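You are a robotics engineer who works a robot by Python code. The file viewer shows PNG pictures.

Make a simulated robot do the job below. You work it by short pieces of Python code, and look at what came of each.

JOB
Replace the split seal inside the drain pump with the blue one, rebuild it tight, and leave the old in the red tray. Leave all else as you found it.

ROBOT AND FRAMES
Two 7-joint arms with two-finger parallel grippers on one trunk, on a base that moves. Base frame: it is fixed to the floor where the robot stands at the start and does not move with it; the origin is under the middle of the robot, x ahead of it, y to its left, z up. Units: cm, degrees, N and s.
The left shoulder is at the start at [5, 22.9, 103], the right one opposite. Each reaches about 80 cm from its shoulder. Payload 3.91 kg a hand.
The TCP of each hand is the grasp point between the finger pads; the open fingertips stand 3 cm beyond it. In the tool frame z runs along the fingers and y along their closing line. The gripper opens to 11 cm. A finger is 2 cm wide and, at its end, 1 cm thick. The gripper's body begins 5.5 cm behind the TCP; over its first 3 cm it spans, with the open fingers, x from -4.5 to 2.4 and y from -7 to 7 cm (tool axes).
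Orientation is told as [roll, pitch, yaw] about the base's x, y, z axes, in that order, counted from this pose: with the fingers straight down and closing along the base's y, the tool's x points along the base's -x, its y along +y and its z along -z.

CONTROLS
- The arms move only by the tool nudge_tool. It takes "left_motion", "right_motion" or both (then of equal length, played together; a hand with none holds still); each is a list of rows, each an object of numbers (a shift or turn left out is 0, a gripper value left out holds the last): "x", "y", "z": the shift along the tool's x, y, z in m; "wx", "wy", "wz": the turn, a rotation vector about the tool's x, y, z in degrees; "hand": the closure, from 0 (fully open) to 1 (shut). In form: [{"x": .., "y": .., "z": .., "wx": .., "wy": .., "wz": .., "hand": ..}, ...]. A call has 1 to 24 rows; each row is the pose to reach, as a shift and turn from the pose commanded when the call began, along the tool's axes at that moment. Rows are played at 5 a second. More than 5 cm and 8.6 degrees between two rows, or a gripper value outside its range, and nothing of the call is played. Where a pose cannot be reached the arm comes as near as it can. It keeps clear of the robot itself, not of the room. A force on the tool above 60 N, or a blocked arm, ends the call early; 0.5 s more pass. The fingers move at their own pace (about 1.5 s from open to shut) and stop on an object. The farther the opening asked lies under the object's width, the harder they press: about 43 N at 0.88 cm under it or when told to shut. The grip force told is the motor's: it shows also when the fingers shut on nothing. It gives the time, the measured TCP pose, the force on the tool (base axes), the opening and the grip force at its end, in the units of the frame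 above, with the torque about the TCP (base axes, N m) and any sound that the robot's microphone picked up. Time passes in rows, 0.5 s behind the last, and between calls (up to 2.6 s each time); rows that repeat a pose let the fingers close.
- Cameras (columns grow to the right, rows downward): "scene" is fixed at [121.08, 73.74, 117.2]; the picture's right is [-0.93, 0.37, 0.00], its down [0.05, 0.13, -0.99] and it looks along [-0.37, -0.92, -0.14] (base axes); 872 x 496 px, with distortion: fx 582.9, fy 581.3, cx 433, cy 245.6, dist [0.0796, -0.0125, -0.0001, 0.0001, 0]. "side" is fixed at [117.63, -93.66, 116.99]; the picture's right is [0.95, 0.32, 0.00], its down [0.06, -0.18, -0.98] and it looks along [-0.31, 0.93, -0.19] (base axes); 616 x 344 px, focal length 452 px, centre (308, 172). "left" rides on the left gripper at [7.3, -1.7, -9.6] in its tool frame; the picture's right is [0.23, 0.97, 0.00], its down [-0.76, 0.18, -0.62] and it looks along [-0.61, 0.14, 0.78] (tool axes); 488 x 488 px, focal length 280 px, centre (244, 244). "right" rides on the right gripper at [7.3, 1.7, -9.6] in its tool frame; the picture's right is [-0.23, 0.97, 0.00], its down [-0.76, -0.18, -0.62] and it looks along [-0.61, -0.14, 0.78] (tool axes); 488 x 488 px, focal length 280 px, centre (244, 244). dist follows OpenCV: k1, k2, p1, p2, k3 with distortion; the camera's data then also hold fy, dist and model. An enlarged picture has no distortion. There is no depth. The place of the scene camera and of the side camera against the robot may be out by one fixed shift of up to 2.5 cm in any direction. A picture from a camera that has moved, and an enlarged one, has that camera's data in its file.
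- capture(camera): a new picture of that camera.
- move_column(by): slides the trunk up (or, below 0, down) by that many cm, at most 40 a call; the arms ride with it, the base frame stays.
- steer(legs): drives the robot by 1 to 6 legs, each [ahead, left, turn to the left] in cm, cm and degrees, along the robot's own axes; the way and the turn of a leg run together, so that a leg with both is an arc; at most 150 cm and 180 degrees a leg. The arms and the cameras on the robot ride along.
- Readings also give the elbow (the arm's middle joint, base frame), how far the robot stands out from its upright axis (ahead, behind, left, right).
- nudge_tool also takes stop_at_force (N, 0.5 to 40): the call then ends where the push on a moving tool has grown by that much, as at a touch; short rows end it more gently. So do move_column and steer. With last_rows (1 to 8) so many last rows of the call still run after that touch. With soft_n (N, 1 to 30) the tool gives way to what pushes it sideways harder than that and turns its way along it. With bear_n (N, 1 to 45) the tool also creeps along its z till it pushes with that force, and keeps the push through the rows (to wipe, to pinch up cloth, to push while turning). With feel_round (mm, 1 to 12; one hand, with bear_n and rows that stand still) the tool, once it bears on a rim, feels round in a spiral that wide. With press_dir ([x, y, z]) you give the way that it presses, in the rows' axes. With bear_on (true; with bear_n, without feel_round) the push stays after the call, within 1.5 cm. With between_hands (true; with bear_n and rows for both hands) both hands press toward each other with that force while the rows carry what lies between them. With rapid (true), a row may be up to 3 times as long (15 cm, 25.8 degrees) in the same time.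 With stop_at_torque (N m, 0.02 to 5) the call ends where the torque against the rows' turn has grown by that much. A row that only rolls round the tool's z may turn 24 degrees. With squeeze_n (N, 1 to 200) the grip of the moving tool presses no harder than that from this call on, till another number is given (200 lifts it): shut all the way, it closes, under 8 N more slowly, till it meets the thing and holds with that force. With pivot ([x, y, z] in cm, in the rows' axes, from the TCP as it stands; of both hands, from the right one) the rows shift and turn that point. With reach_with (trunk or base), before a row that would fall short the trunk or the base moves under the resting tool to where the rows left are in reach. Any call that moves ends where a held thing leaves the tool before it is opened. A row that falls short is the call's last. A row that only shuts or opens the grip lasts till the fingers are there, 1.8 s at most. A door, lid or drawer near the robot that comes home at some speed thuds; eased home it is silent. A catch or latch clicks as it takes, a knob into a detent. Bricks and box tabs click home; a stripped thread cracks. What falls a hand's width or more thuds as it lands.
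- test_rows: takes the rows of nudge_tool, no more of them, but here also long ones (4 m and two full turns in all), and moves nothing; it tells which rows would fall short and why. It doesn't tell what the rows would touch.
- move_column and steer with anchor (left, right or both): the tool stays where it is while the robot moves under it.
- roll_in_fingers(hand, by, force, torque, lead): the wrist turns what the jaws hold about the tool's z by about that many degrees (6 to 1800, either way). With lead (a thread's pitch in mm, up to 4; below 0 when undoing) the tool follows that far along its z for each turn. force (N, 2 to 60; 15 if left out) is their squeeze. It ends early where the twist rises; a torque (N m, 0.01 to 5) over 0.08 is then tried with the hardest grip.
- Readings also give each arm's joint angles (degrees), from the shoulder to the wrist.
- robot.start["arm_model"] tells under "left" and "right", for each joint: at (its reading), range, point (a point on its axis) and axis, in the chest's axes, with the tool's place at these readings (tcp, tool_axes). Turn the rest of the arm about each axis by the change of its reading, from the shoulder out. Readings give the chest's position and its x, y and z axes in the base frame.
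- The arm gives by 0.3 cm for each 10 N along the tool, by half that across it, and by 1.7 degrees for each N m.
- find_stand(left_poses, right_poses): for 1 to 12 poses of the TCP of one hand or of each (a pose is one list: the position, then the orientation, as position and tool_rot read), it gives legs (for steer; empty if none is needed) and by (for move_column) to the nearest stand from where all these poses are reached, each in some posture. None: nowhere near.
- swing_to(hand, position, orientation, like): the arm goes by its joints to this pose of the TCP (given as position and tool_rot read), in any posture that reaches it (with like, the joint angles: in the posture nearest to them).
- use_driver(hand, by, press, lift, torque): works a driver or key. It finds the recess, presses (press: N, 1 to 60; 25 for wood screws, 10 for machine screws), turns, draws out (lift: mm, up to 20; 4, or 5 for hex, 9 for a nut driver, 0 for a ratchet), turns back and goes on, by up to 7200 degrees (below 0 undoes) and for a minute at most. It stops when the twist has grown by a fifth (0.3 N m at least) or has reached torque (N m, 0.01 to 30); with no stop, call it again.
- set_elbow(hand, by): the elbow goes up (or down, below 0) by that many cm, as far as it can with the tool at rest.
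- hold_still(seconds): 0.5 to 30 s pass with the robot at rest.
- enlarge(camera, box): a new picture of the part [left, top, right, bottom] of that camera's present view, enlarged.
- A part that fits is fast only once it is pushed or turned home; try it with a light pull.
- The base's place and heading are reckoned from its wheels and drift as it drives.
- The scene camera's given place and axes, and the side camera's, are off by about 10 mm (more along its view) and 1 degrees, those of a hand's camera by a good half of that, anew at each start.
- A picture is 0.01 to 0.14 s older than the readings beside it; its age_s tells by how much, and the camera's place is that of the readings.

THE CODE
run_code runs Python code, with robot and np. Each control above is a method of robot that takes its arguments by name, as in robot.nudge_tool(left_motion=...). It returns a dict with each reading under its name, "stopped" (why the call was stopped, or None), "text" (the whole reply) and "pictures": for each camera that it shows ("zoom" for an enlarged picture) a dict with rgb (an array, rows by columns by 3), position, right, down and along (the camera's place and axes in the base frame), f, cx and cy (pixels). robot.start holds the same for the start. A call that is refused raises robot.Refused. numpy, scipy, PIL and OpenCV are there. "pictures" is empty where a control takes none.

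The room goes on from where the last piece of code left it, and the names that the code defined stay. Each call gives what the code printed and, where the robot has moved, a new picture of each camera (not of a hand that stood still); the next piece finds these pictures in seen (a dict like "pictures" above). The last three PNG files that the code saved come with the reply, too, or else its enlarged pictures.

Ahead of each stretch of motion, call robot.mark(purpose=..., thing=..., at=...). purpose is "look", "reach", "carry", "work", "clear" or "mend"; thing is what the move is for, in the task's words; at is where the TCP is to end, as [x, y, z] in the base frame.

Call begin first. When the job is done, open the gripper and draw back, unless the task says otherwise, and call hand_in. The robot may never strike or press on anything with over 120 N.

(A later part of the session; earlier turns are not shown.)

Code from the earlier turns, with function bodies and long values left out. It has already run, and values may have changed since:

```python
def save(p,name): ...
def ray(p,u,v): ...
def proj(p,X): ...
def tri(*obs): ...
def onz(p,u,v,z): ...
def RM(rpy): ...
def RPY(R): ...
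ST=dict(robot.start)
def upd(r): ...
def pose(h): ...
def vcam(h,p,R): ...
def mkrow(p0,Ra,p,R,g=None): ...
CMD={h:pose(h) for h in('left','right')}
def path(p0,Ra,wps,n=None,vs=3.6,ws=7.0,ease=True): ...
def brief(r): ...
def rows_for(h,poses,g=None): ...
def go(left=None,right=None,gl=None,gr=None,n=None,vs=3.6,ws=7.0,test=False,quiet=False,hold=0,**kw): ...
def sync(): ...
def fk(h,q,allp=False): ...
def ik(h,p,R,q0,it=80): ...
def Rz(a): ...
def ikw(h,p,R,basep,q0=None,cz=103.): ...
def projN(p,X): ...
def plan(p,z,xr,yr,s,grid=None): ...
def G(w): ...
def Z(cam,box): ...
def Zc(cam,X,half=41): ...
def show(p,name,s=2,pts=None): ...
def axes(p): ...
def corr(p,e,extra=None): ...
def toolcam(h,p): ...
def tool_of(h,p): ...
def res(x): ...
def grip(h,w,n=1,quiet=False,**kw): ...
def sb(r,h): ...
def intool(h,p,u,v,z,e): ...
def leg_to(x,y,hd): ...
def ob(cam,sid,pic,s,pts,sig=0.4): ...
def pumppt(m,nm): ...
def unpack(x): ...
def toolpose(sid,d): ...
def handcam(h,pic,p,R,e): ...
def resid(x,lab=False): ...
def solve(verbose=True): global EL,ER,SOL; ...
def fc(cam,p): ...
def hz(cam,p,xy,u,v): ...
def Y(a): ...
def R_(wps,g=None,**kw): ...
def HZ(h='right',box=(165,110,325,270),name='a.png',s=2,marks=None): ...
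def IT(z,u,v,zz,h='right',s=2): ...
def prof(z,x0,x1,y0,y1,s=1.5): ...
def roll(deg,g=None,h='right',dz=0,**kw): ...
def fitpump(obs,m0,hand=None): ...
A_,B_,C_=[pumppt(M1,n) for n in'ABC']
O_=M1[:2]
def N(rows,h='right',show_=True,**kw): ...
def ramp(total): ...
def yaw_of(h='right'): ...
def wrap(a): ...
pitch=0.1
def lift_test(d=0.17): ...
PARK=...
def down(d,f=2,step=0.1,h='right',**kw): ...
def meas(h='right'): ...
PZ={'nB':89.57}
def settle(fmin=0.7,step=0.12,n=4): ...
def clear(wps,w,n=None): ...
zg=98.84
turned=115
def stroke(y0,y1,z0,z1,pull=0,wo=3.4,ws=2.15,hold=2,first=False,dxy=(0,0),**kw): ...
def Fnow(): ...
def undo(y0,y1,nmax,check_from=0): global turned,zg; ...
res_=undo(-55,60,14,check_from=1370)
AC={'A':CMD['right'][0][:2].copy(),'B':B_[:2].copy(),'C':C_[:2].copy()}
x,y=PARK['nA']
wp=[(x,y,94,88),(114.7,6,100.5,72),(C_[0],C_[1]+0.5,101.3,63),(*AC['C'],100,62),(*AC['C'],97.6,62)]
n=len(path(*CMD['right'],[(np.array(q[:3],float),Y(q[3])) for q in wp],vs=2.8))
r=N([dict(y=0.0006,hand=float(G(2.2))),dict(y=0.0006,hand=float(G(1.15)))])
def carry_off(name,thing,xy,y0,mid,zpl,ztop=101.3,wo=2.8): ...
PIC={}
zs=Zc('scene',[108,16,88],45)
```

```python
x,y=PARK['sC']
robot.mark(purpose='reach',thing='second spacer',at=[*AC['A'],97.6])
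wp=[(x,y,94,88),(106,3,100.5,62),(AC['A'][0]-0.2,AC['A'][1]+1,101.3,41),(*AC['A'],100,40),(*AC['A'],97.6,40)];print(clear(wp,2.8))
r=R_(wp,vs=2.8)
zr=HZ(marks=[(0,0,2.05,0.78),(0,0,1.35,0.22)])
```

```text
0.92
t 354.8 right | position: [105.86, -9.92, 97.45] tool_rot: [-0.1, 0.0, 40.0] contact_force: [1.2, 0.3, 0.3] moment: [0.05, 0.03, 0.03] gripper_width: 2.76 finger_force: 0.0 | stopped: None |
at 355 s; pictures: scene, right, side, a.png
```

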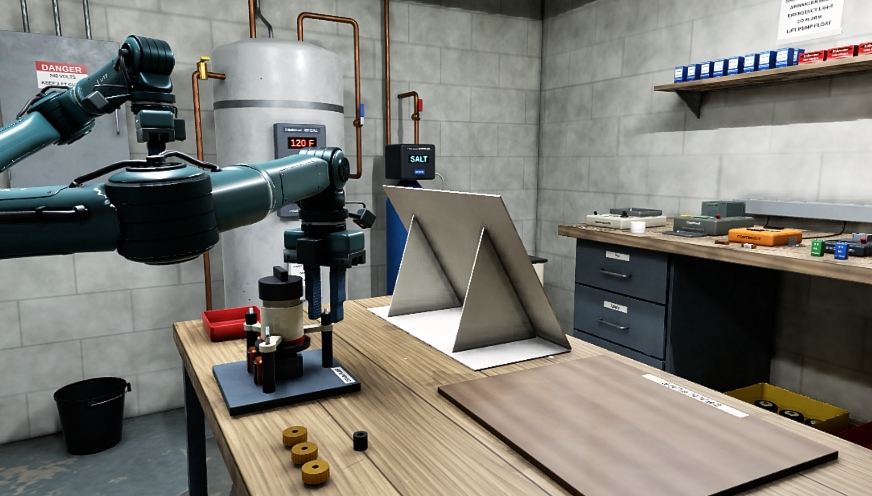

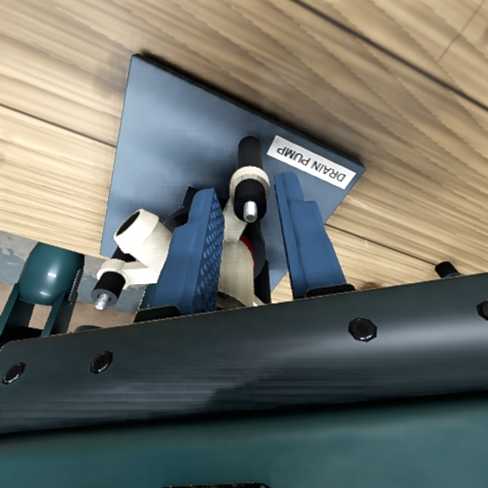

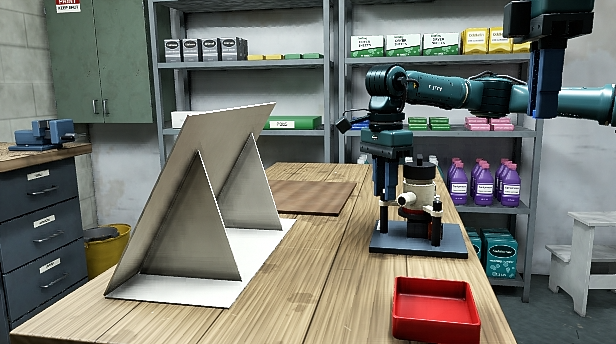

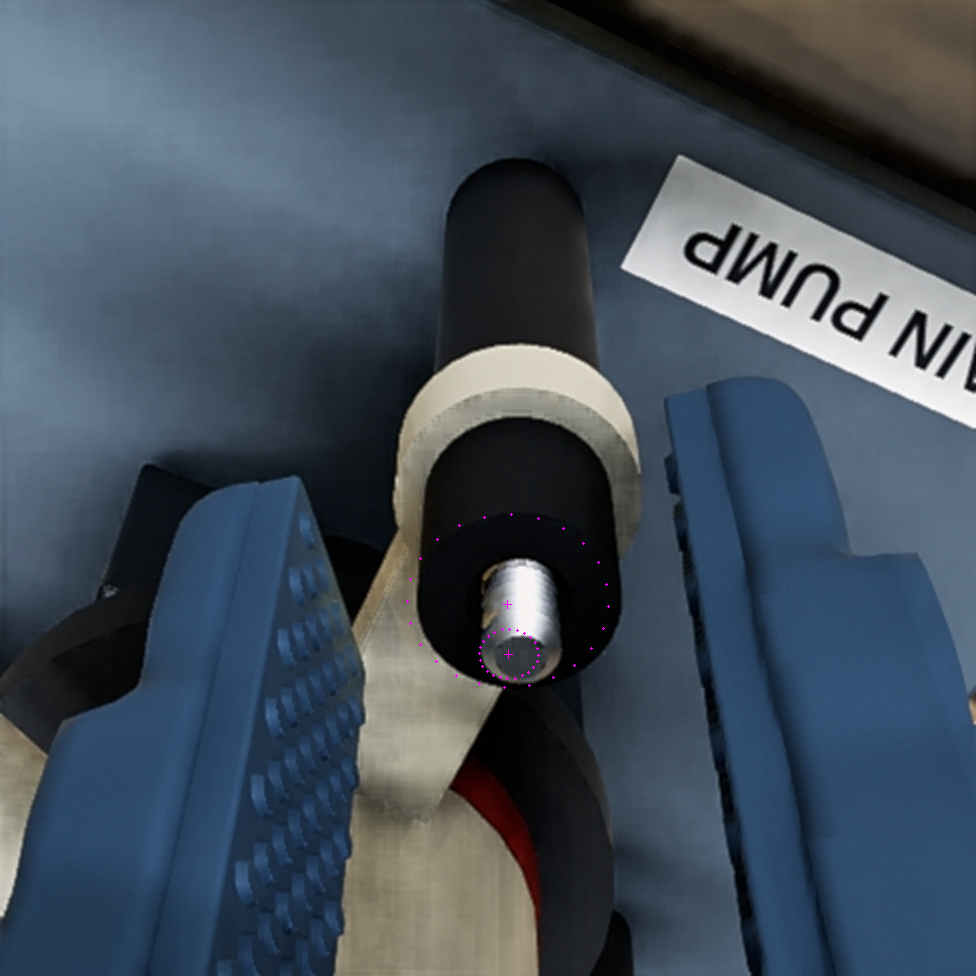

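```python
r=N([dict(y=0.0010,hand=float(G(2.2))),dict(y=0.0010,hand=float(G(1.15)))])
AC['A']=CMD['right'][0][:2].copy();print(AC)
ok=carry_off('sA','second spacer',AC['A'],40,[(105.4,-3,102,52),(107.3,15,96.5,86)],89.68)
if ok:
    x,y=PARK['sA']
    robot.mark(purpose='reach',thing='third spacer',at=[*AC['B'],97.6])
    wp=[(x,y,94,90),(112,6,104,93),(115.6,-6,106.8,97),(AC['B'][0]+0.2,AC['B'][1]-0.2,105.5,100),(*AC['B'],101,100),(*AC['B'],97.6,100)];print(clear(wp,2.8))
    r=R_(wp,vs=3.0)
    zr=HZ(marks=[(0,0,2.05,0.78),(0,0,1.35,0.22)])
```

```text
t 355.8 p [105.74, -9.73, 97.54] rot [-0.1, 0.0, 40.0] F [0.3, -0.5, 0.9] M [-0.01, 0.02, -0.01] w 1.51 fg 14.7 
{'A': array([105.71,  -9.78]), 'B': array([115.59, -14.9 ]), 'C': array([115.08,  -3.89])}
t 357.7 right | position: [105.8, -9.78, 101.19] tool_rot: [-0.2, 0.0, 40.0] contact_force: [-1.3, -0.8, 1.2] moment: [-0.02, -0.01, -0.04] gripper_width: 1.51 finger_force: 14.6 | stopped: None | 
clear 1.3
t 361.2 right | position: [107.79, 17.59, 89.65] tool_rot: [0.0, 0.2, 89.9] contact_force: [-0.1, -0.2, 2.8] moment: [0.01, 0.01, 0.0] gripper_width: 1.51 finger_force: 14.8 | stopped: None | 
[0.01, -0.21, 2.99]
t 361.8 p [107.99, 17.53, 89.46] rot [0.0, 0.2, 89.9] F [0.04, -0.5, 0.92] M [0.0, -0.01, -0.03] w 2.82 fg 0.0 
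0.55
t 366.4 right | position: [115.46, -14.89, 97.65] tool_rot: [-0.2, 0.0, 99.8] contact_force: [-0.6, -0.5, 0.6] moment: [0.0, 0.0, 0.04] gripper_width: 2.82 finger_force: 0.0 | stopped: None |
at 366 s; pictures: scene, right, side, c.png, a.png
```

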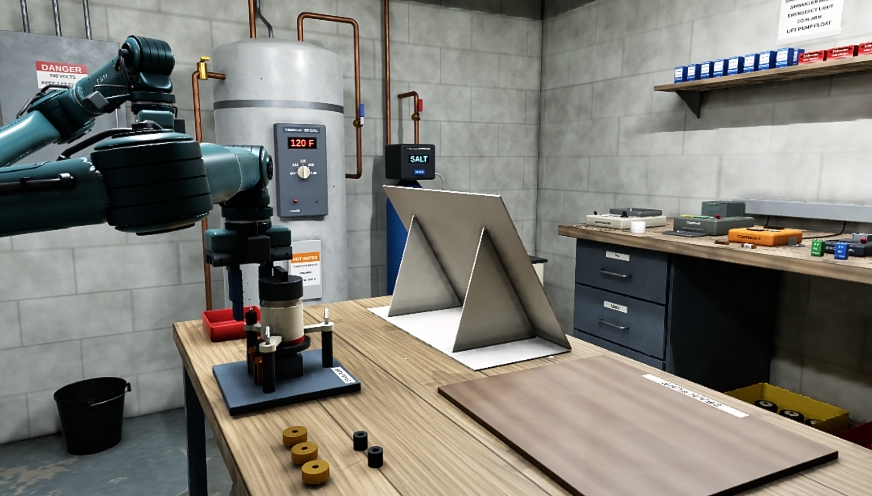

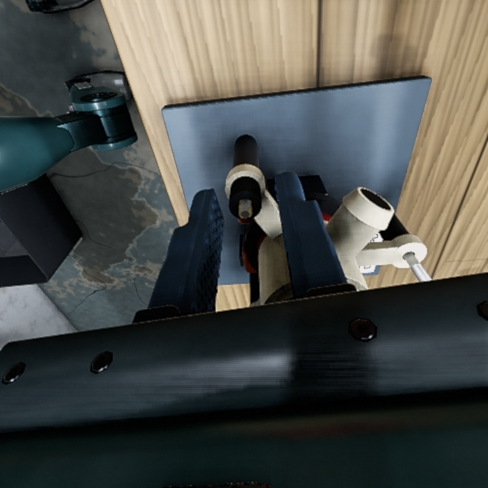

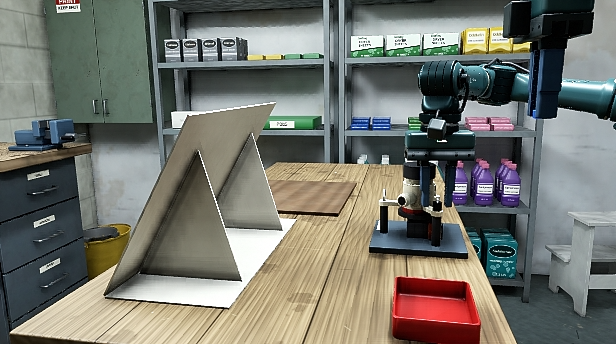

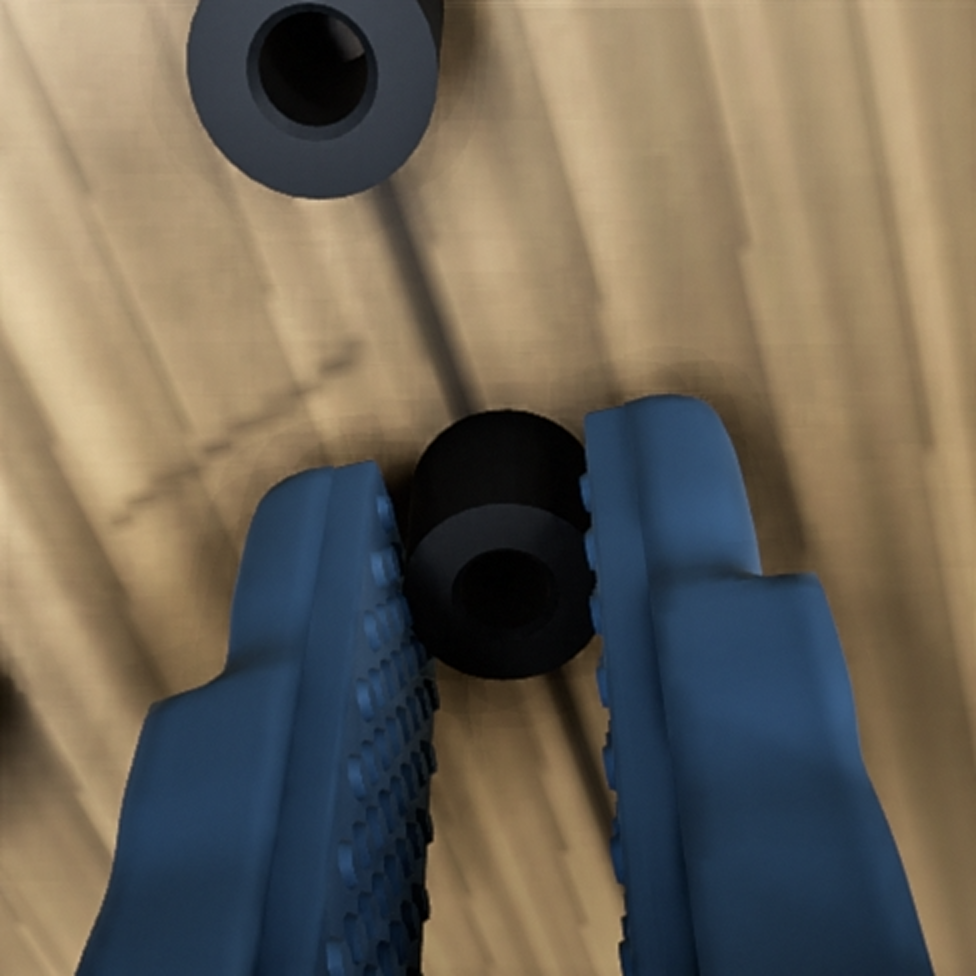

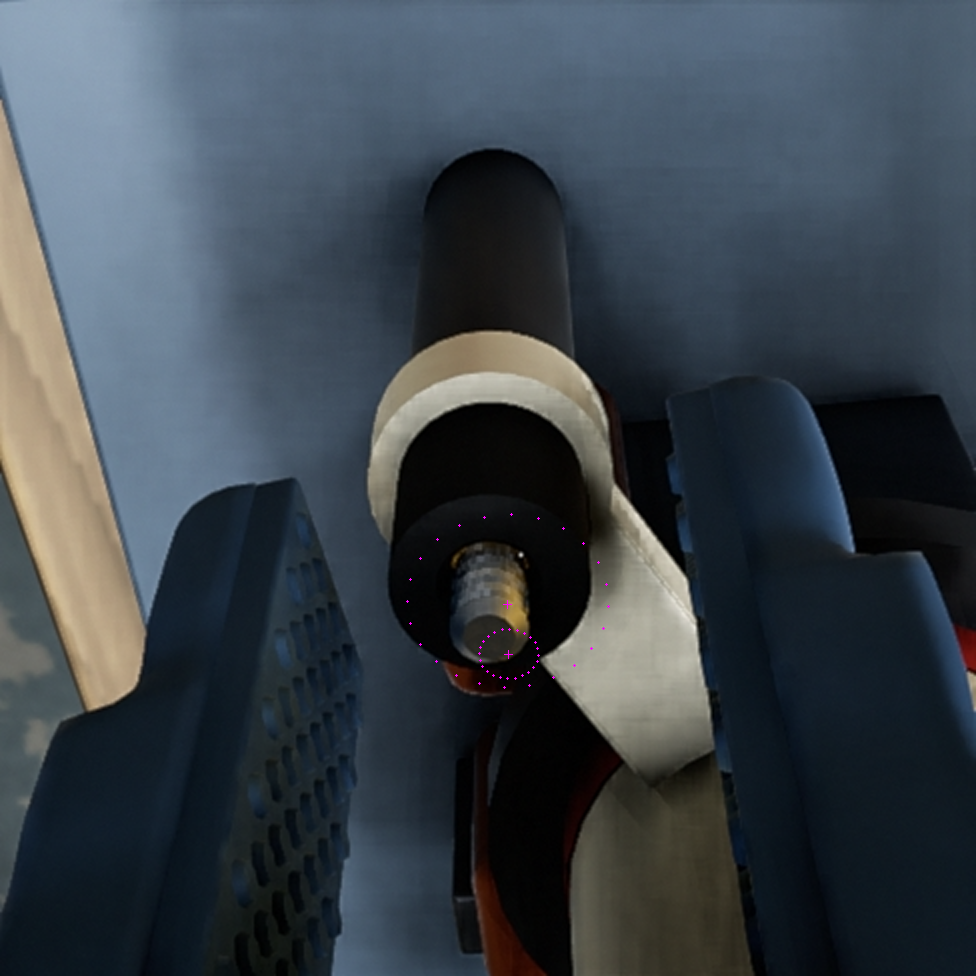

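```python
r=N([dict(x=0.0004,y=-0.0012,hand=float(G(2.2))),dict(x=0.0004,y=-0.0012,hand=float(G(1.15)))])
AC['B']=CMD['right'][0][:2].copy();print(AC)
ok=carry_off('sB','third spacer',AC['B'],100,[(AC['B'][0]+0.3,AC['B'][1],104.5,100),(116.3,-9,107,97),(113.5,1,104.5,94),(108.7,8.8,96.5,90)],89.78)
OC=np.mean([AC[k] for k in'ABC'],0);print(OC)
if ok:
    x,y=PARK['sB']
    robot.mark(purpose='reach',thing='pump housing',at=[*OC,99.3])
    wp=[(x,y,94,90),(109.5,4,104.5,78),(OC[0]-0.3,OC[1]+1.2,107.3,64),(*OC,105,62),(*OC,99.3,62)];print(clear(wp,7.6))
    n=len(path(*CMD['right'],[(np.array(q[:3],float),Y(q[3])) for q in wp],vs=2.8))
    r=R_(wp,g=[2.8]*3+[7.4]*(n-3),n=n)
    zr=HZ(box=(80,40,420,380),marks=[(0,0,-1.9,2.95)])
    zs=Z('scene',[205,255,375,352]);show(zs,'b.png',1.5)
```

```text
t 367.1 p [115.69, -14.92, 97.59] rot [-0.2, 0.0, 99.8] F [-0.4, -0.7, 0.0] M [0.01, 0.05, 0.01] w 1.51 fg 16.3 
{'A': array([105.71,  -9.78]), 'B': array([115.72, -14.92]), 'C': array([115.08,  -3.89])}
t 369.1 right | position: [115.8, -14.94, 101.35] tool_rot: [-0.2, 0.0, 99.8] contact_force: [0.3, 0.2, -0.2] moment: [0.01, 0.0, 0.01] gripper_width: 1.5 finger_force: 16.0 | stopped: None | 
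clear 0.37
t 373.3 right | position: [108.5, 9.53, 89.87] tool_rot: [0.0, 0.0, 90.0] contact_force: [0.5, -0.6, 2.9] moment: [-0.01, -0.06, 0.03] gripper_width: 1.5 finger_force: 15.7 | stopped: None | 
[-0.65, 0.48, 1.98]
t 373.9 p [108.58, 9.48, 89.62] rot [-0.1, 0.0, 90.0] F [-0.01, -0.05, 1.35] M [0.03, -0.02, 0.02] w 2.78 fg 0.1 
[112.17  -9.53]
0.73
t 377.7 right | position: [112.32, -9.31, 99.2] tool_rot: [-0.2, 0.3, 61.8] contact_force: [-0.5, -0.1, -0.2] moment: [0.0, 0.0, 0.01] gripper_width: 7.44 finger_force: 0.2 | stopped: None |
at 378 s; pictures: scene, right, side, c.png, a.png, b.png
```

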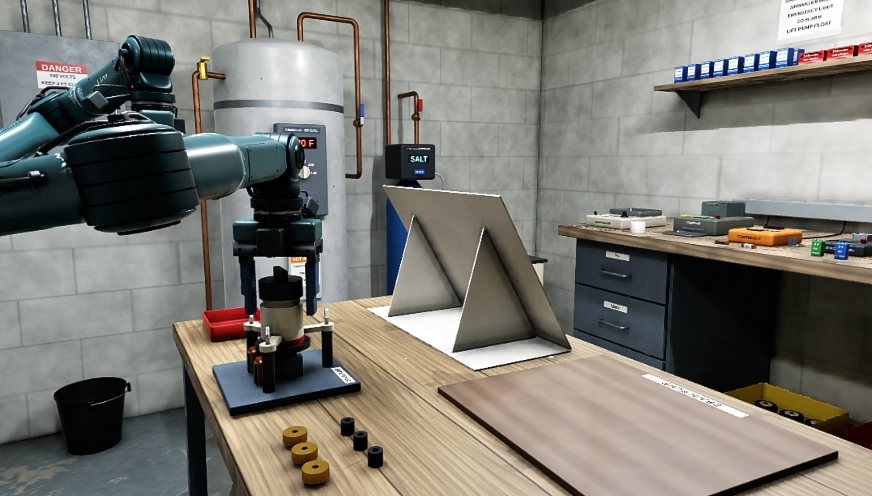

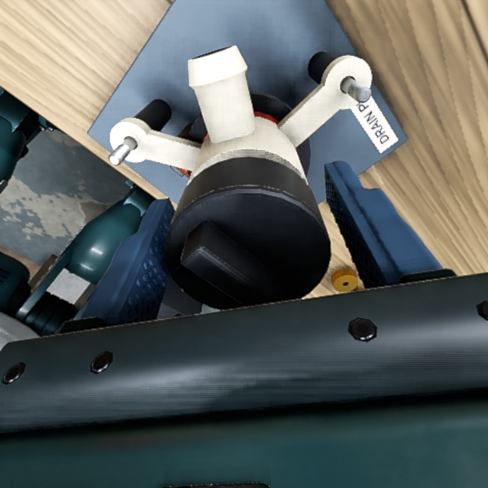

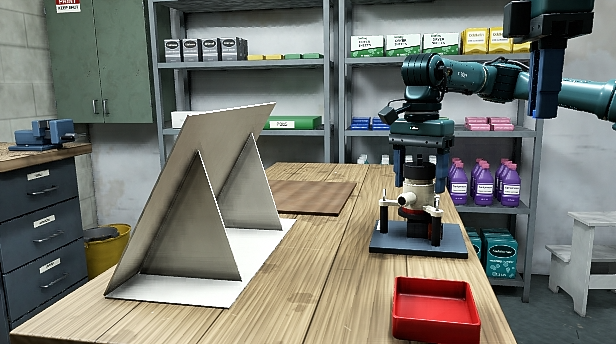

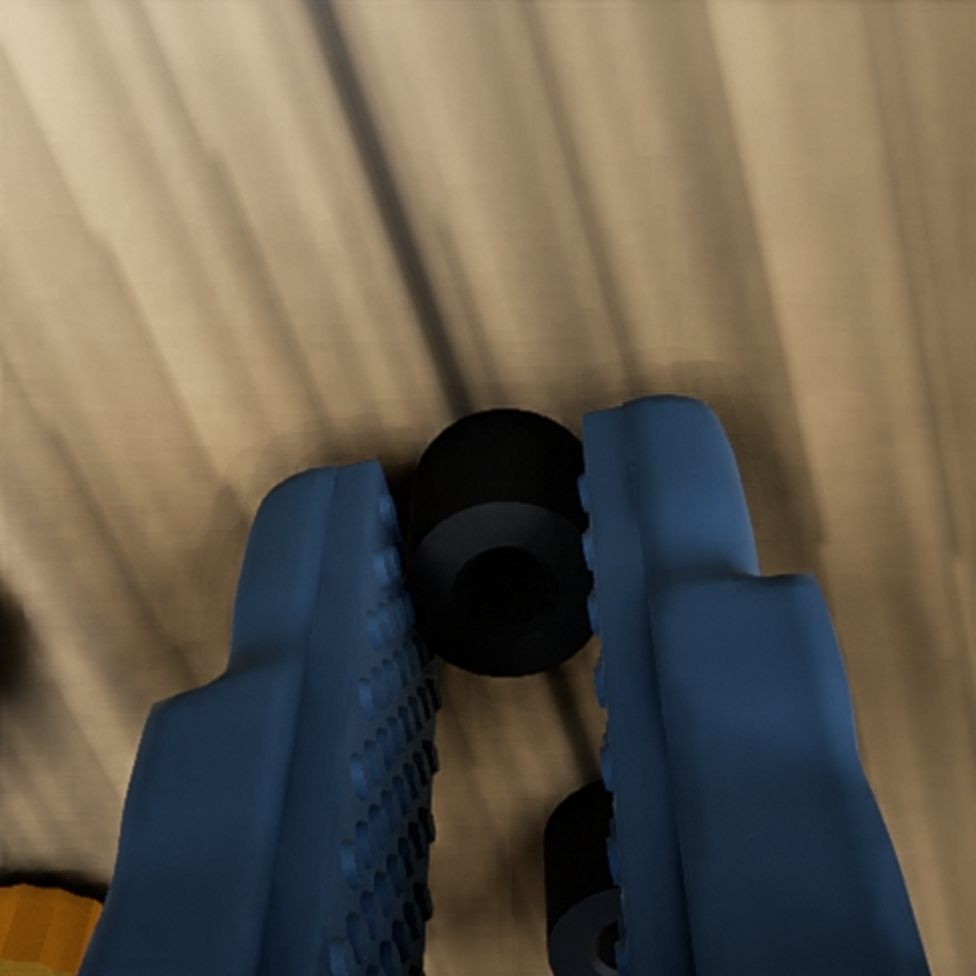

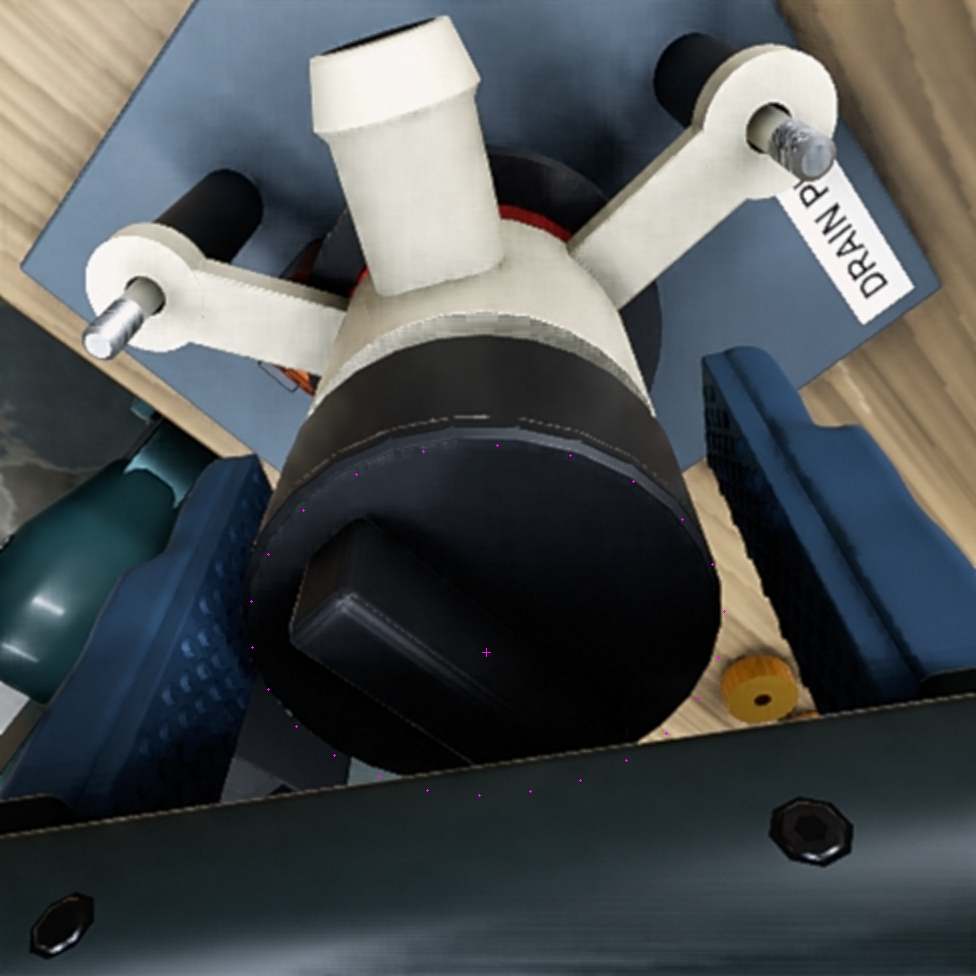

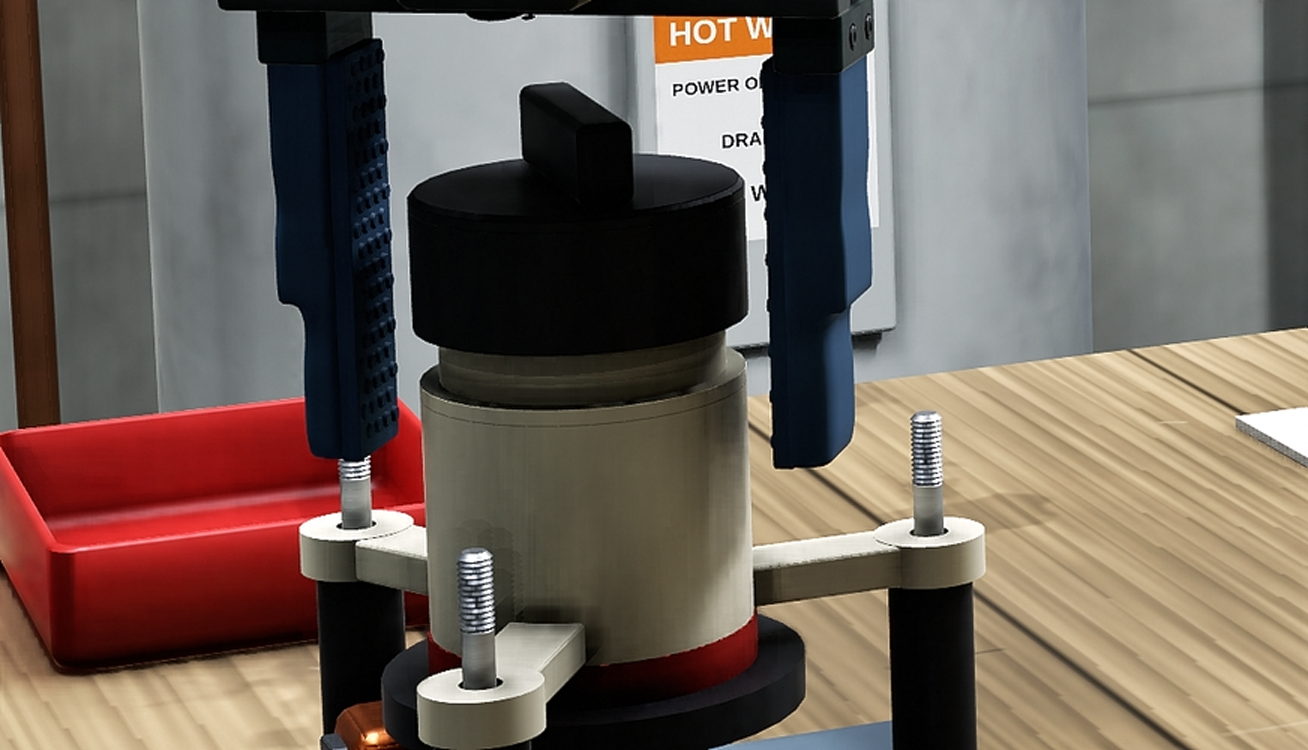

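```python
a=IT(zr,815,157,3.05);b=IT(zr,99,345,3.05);print(a,b,np.linalg.norm(a-b))
mid=(a+b)/2;t=(a-b)/np.linalg.norm(a-b);nrm=np.array([-t[1],t[0],0]);nrm*=-np.sign(nrm[0])
cen=mid+nrm*np.linalg.norm(a-b)/2/np.sqrt(3);print('centre in tool',cen,'angle',np.degrees(np.arctan2(t[0],t[1])))
dx,dy=float(np.clip(cen[0],-0.25,0.25))/100,float(np.clip(cen[1],-0.15,0.15))/100
r=N([dict(x=dx,y=dy,hand=float(G(6.6))),dict(x=dx,y=dy,hand=float(G(6.6))),dict(x=dx,y=dy,hand=float(G(5.25)))])
HP=CMD['right'][0].copy();print(HP)
PIC['hous_on']=HZ(box=(80,40,420,380),name='c.png')
robot.mark(purpose='carry',thing='pump housing',at=[*PARK['hous'],92.4])
r=N([dict(z=-d/100) for d in(0.1,0.25,0.45,0.7,1.0,1.4,1.8,2.2,2.6,3.0,3.4,3.8,4.2,4.6,5.0,5.4,5.8,6.2,6.5,6.5)],stop_at_force=7)
PIC['hous_up']=HZ(box=(80,40,420,380))
zs=Z('scene',[205,245,375,342]);show(zs,'b.png',1.5)
```

```text
[3.48 5.49 3.05] [ 3.34 -5.48  3.05] 10.979295298783958
centre in tool [0.24 0.04 3.05] angle 0.6945247633362894
t 379.1 p [112.18, -9.7, 99.31] rot [-0.2, 0.3, 61.8] F [0.09, -0.09, 0.17] M [0.0, 0.01, 0.03] w 5.85 fg 25.5 
[112.02  -9.72  99.3 ]
t 383.3 p [112.09, -9.52, 105.69] rot [-0.2, 0.3, 61.8] F [0.2, -0.3, -0.6] M [0.03, 0.01, -0.01] w 5.85 fg 25.3
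at 383 s; pictures: scene, right, side, c.png, a.png, b.png
```

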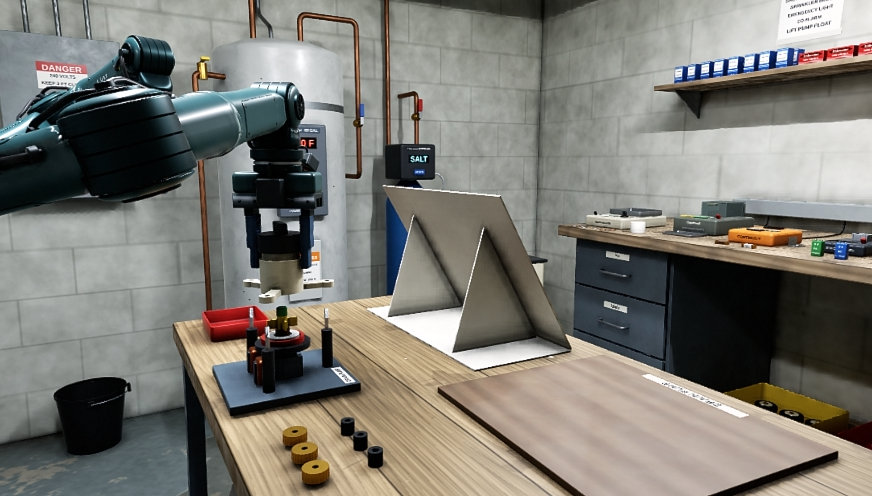

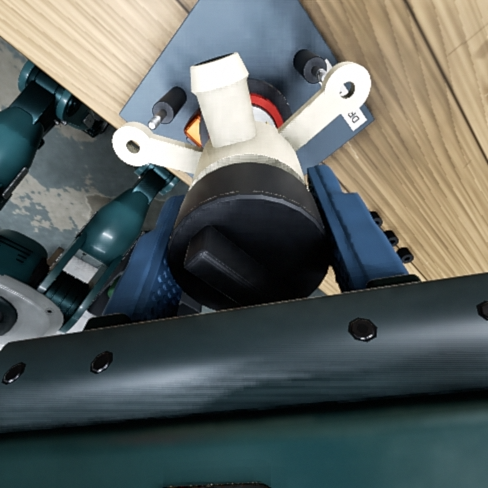

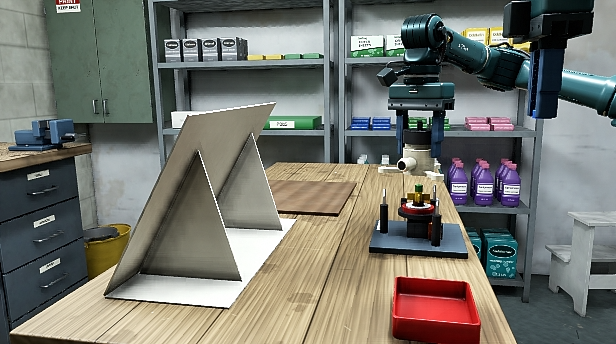

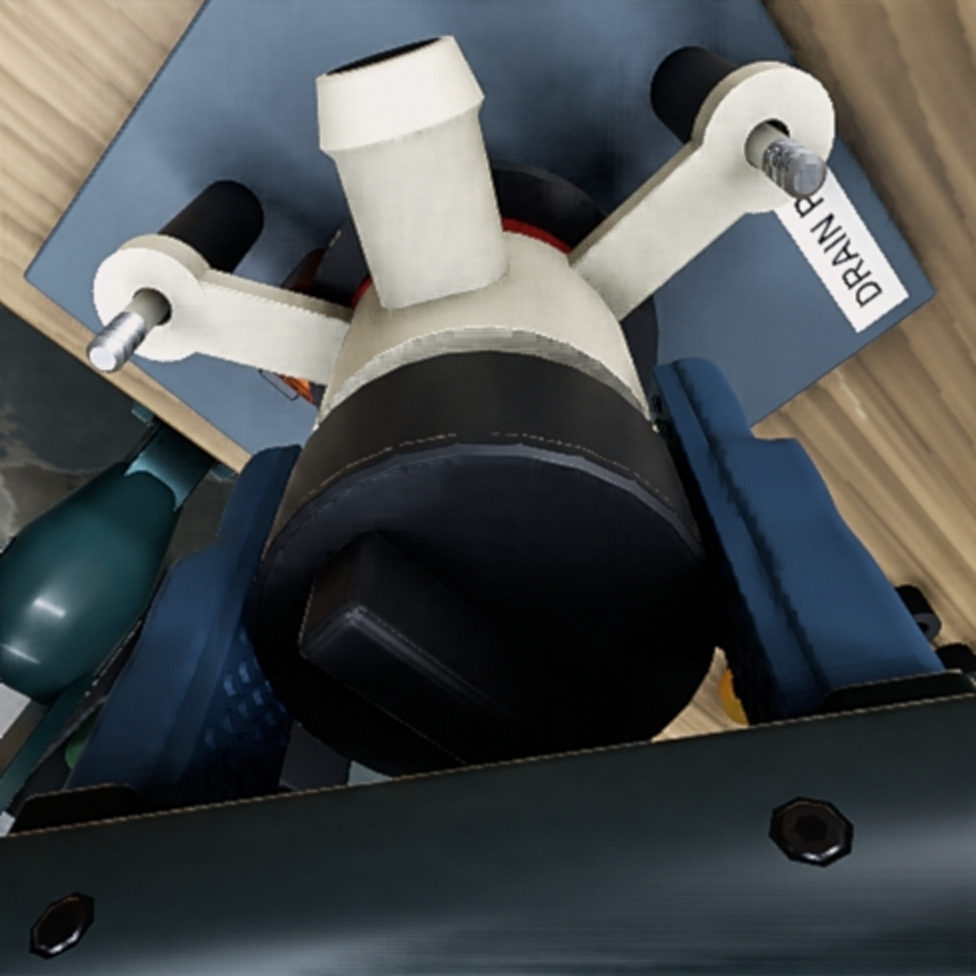

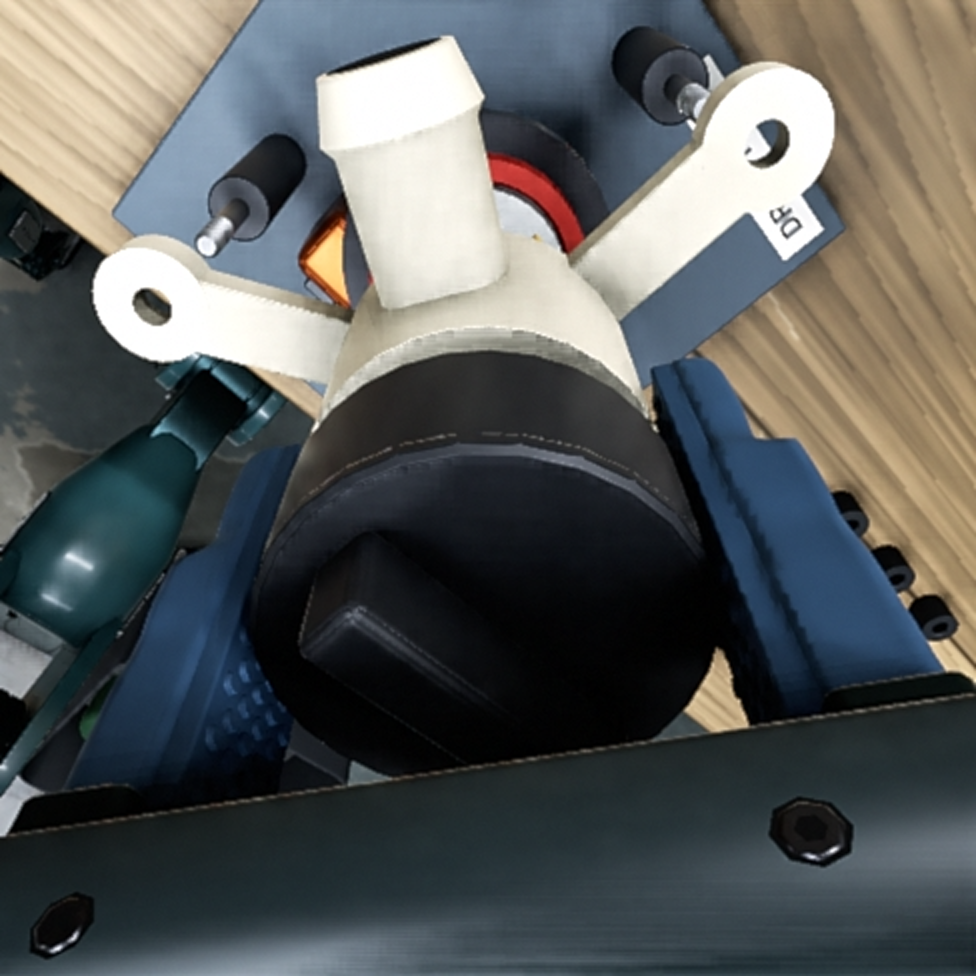

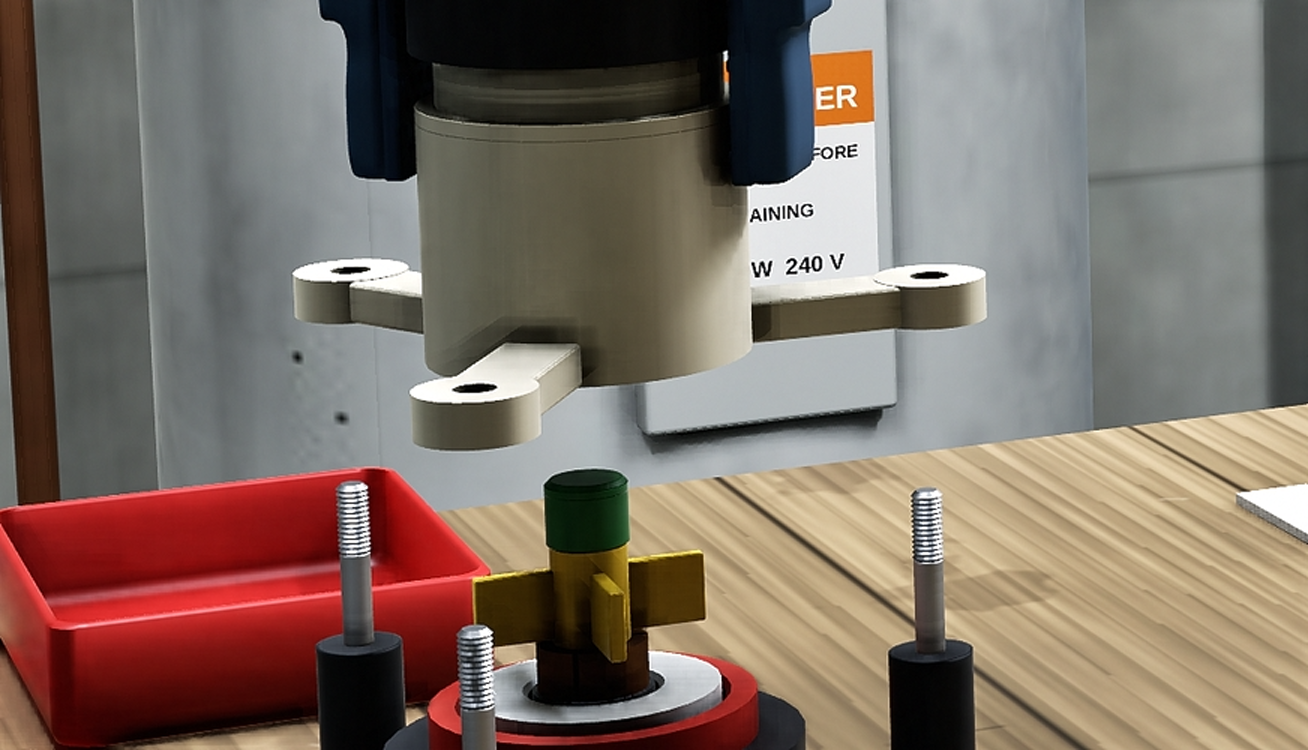

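```python
x,y=PARK['hous']
r=R_([(111.5,0,106.3,62),(109.3,25,98.5,62),(x,y,95,62),(x,y,92.3,62)],vs=2.8,hold=2);print(r['right_mean force'])
PZ['hous']=settle(fmin=0.0)
PIC['hous_tb']=HZ(box=(80,40,420,380),name='c.png')
zs20=Z('scene',[247,298,317,362]);show(zs20,'a.png',1.5)
zd20=Z('side',[385,176,455,216]);show(zd20,'b.png',2)
```

```text
t 387.8 right | position: [109.18, 28.96, 92.22] tool_rot: [-0.2, 0.3, 61.8] contact_force: [-1.4, 0.7, 1.5] moment: [0.0, 0.02, 0.02] gripper_width: 5.85 finger_force: 25.3 | stopped: None | 
[0.12, 0.13, 0.23]
at 388 s; pictures: scene, right, side, c.png, a.png, b.png
```

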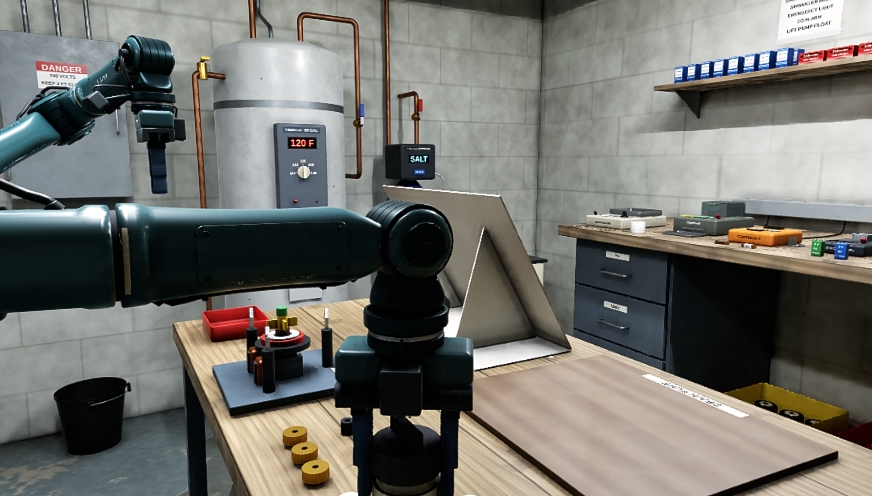

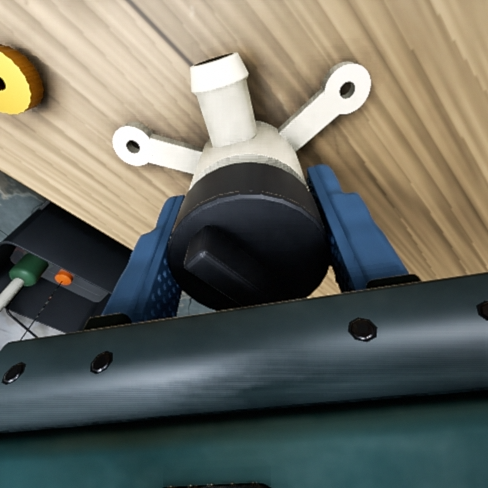

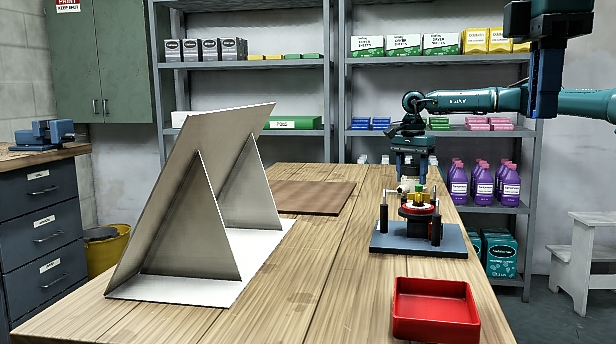

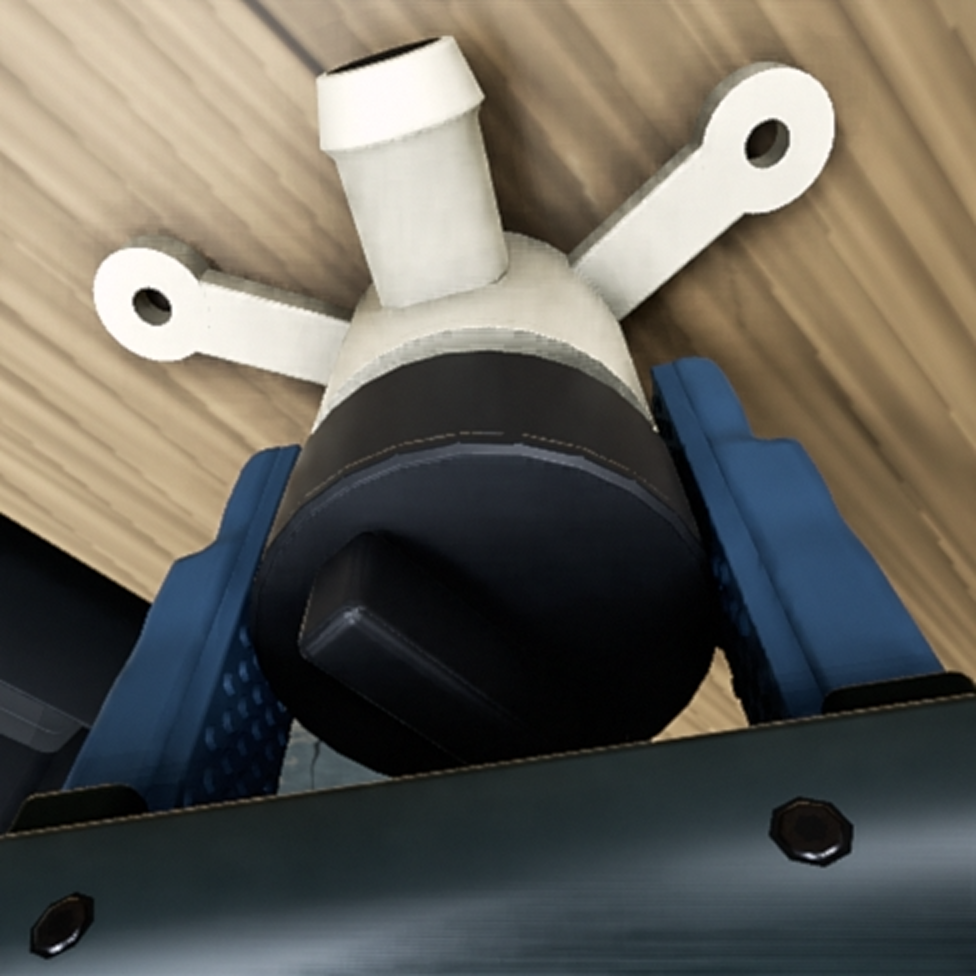

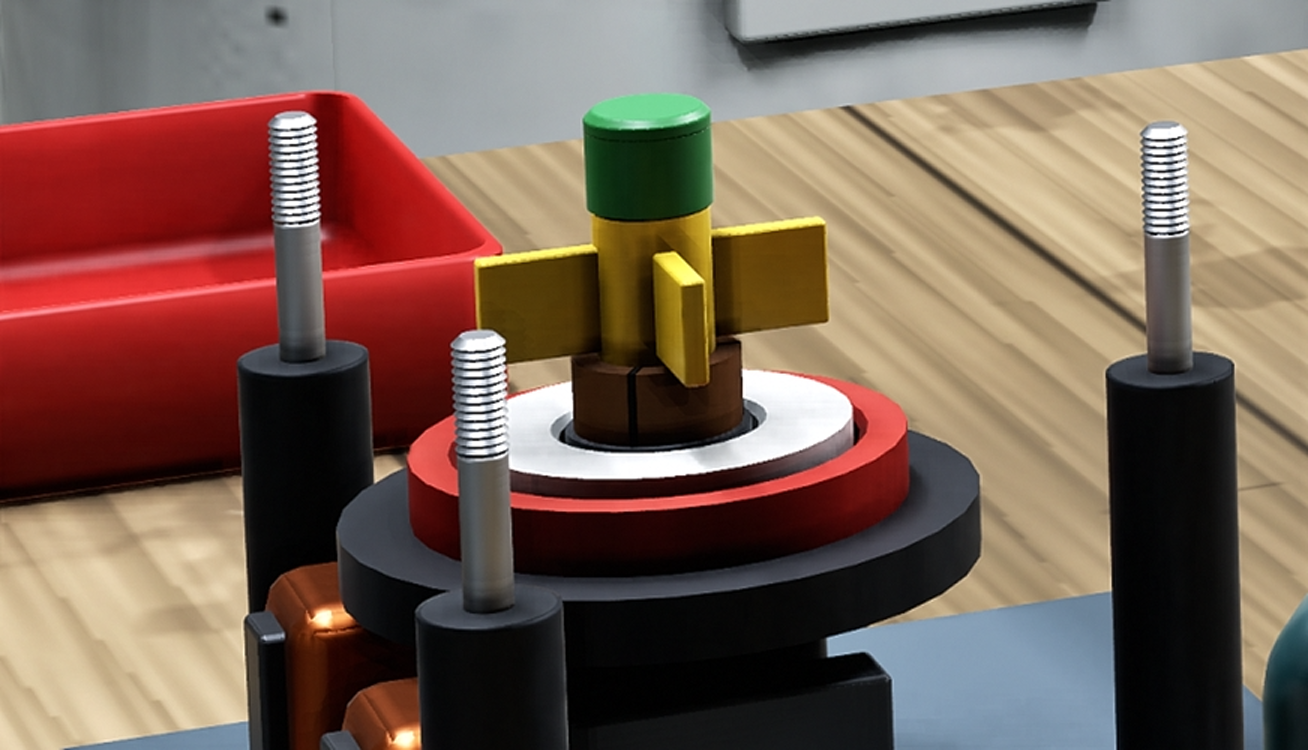

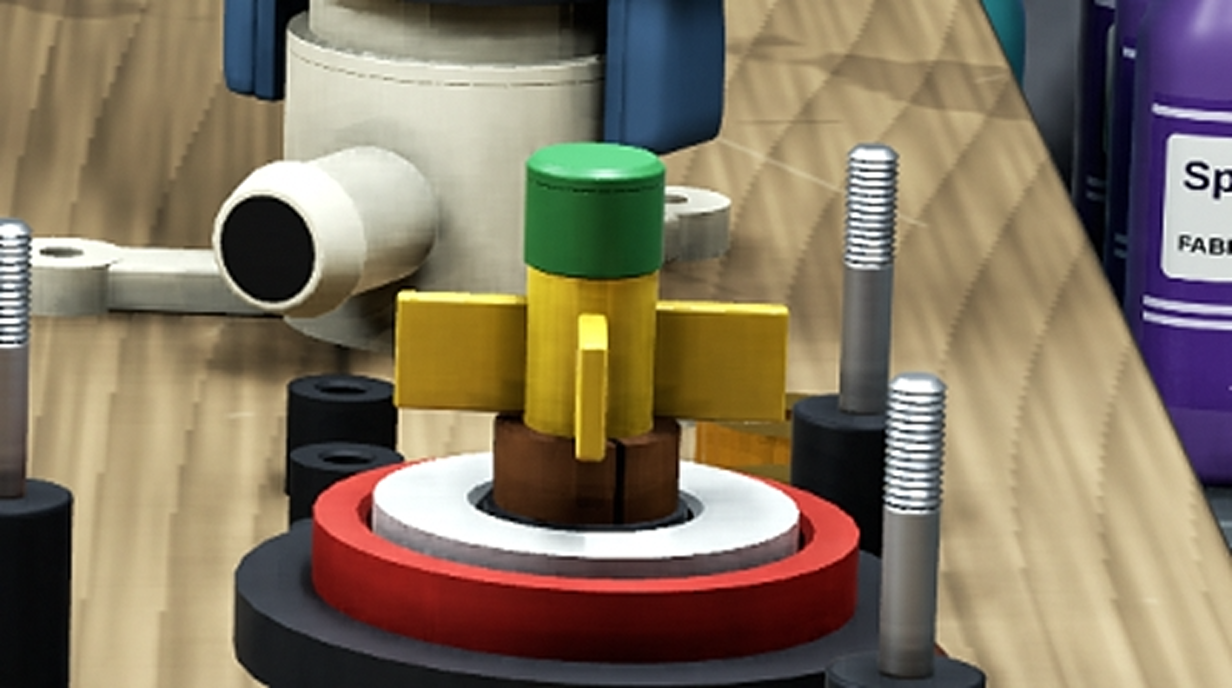

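```python
for nm,u,v in[('cap top c',647,110),('cap L',583,125),('cap R',712,118),('cap bot L',586,207),('cap bot R',714,201),('hub R',712,222),('vane top L',475,261),('vane top R',826,220),('vane bot R',830,320),('seal top L',571,358),('seal top R',742,345),('seal bot L',574,428),('seal bot R',744,418),('white R',853,407),('red top R',906,428),('red bot R',908,492)]:
    print(nm,hz('scene',zs20,O_,u/1.5,v/1.5))
for nm,u,v in[('cap top c',595,158),('cap bot L',525,260),('cap bot R',664,263),('vane top L',397,294),('vane top R',788,308),('vane bot L',395,405),('seal top L',494,417),('seal top R',680,422),('seal bot L',493,500),('white L',372,500),('white R',801,510)]:
    print(nm,hz('side',zd20,O_,u/2,v/2))
print(hz('scene',zs20,A_,1163/1.5,126/1.5),hz('scene',zs20,B_,292/1.5,116/1.5),hz('scene',zs20,C_,478/1.5,336/1.5))
REF={'cap_scene':zs20,'cap_side':zd20}
```

```text
cap top c (np.float64(97.25), np.float64(-0.02))
cap L (np.float64(97.11), np.float64(0.72))
cap R (np.float64(97.1), np.float64(-0.77))
cap bot L (np.float64(96.1), np.float64(0.72))
cap bot R (np.float64(96.08), np.float64(-0.76))
hub R (np.float64(95.82), np.float64(-0.73))
vane top L (np.float64(95.54), np.float64(2.02))
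vane top R (np.float64(95.77), np.float64(-2.06))
vane bot R (np.float64(94.53), np.float64(-2.07))
seal top L (np.float64(94.26), np.float64(0.96))
seal top R (np.float64(94.28), np.float64(-1.03))
seal bot L (np.float64(93.4), np.float64(0.96))
seal bot R (np.float64(93.37), np.float64(-1.03))
white R (np.float64(93.43), np.float64(-2.31))
red top R (np.float64(93.13), np.float64(-2.93))
red bot R (np.float64(92.32), np.float64(-2.93))
cap top c (np.float64(97.22), np.float64(0.01))
cap bot L (np.float64(96.05), np.float64(0.72))
cap bot R (np.float64(96.08), np.float64(-0.75))
vane top L (np.float64(95.62), np.float64(2.08))
vane top R (np.float64(95.64), np.float64(-2.08))
vane bot L (np.float64(94.36), np.float64(2.07))
seal top L (np.float64(94.26), np.float64(1.0))
seal top R (np.float64(94.3), np.float64(-0.98))
seal bot L (np.float64(93.32), np.float64(0.99))
white L (np.float64(93.27), np.float64(2.29))
white R (np.float64(93.39), np.float64(-2.29))
(np.float64(96.32), np.float64(0.0)) (np.float64(96.28), np.float64(-0.02)) (np.float64(96.29), np.float64(-0.05))
at 388 s; pictures: none, as the robot has not moved
```

```python
robot.mark(purpose='clear',thing='pump housing',at=[x,y,101])
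r=N([dict(hand=float(G(7.4)))])
OC=np.array([112.12,-9.58])
robot.mark(purpose='reach',thing='green cap on the shaft',at=[*OC,99.15])
wp=[(x,y,100.3,62),(109.5,22,103,60),(OC[0]-0.2,OC[1]+2,103,48),(*OC,101.6,47),(*OC,99.15,47)]
n=len(path(*CMD['right'],[(np.array(q[:3],float),Y(q[3])) for q in wp],vs=3.0))
r=R_(wp,g=[7.4]*6+[2.8]*(n-6),n=n)
zr=HZ(marks=[(0,0,2.0,0.74)])
zs=Z('side',[385,176,455,216]);show(zs,'b.png',2)
```

```text
t 388.4 p [109.16, 29.02, 92.17] rot [-0.2, 0.3, 61.8] F [0.09, -0.09, 0.36] M [-0.01, 0.01, -0.01] w 7.44 fg 0.0 
t 393.1 right | position: [112.29, -9.44, 99.04] tool_rot: [0.0, -0.1, 46.9] contact_force: [0.9, -0.5, -0.5] moment: [0.03, 0.06, -0.02] gripper_width: 2.76 finger_force: 0.1 | stopped: None |
at 393 s; pictures: scene, right, side, a.png, b.png
```

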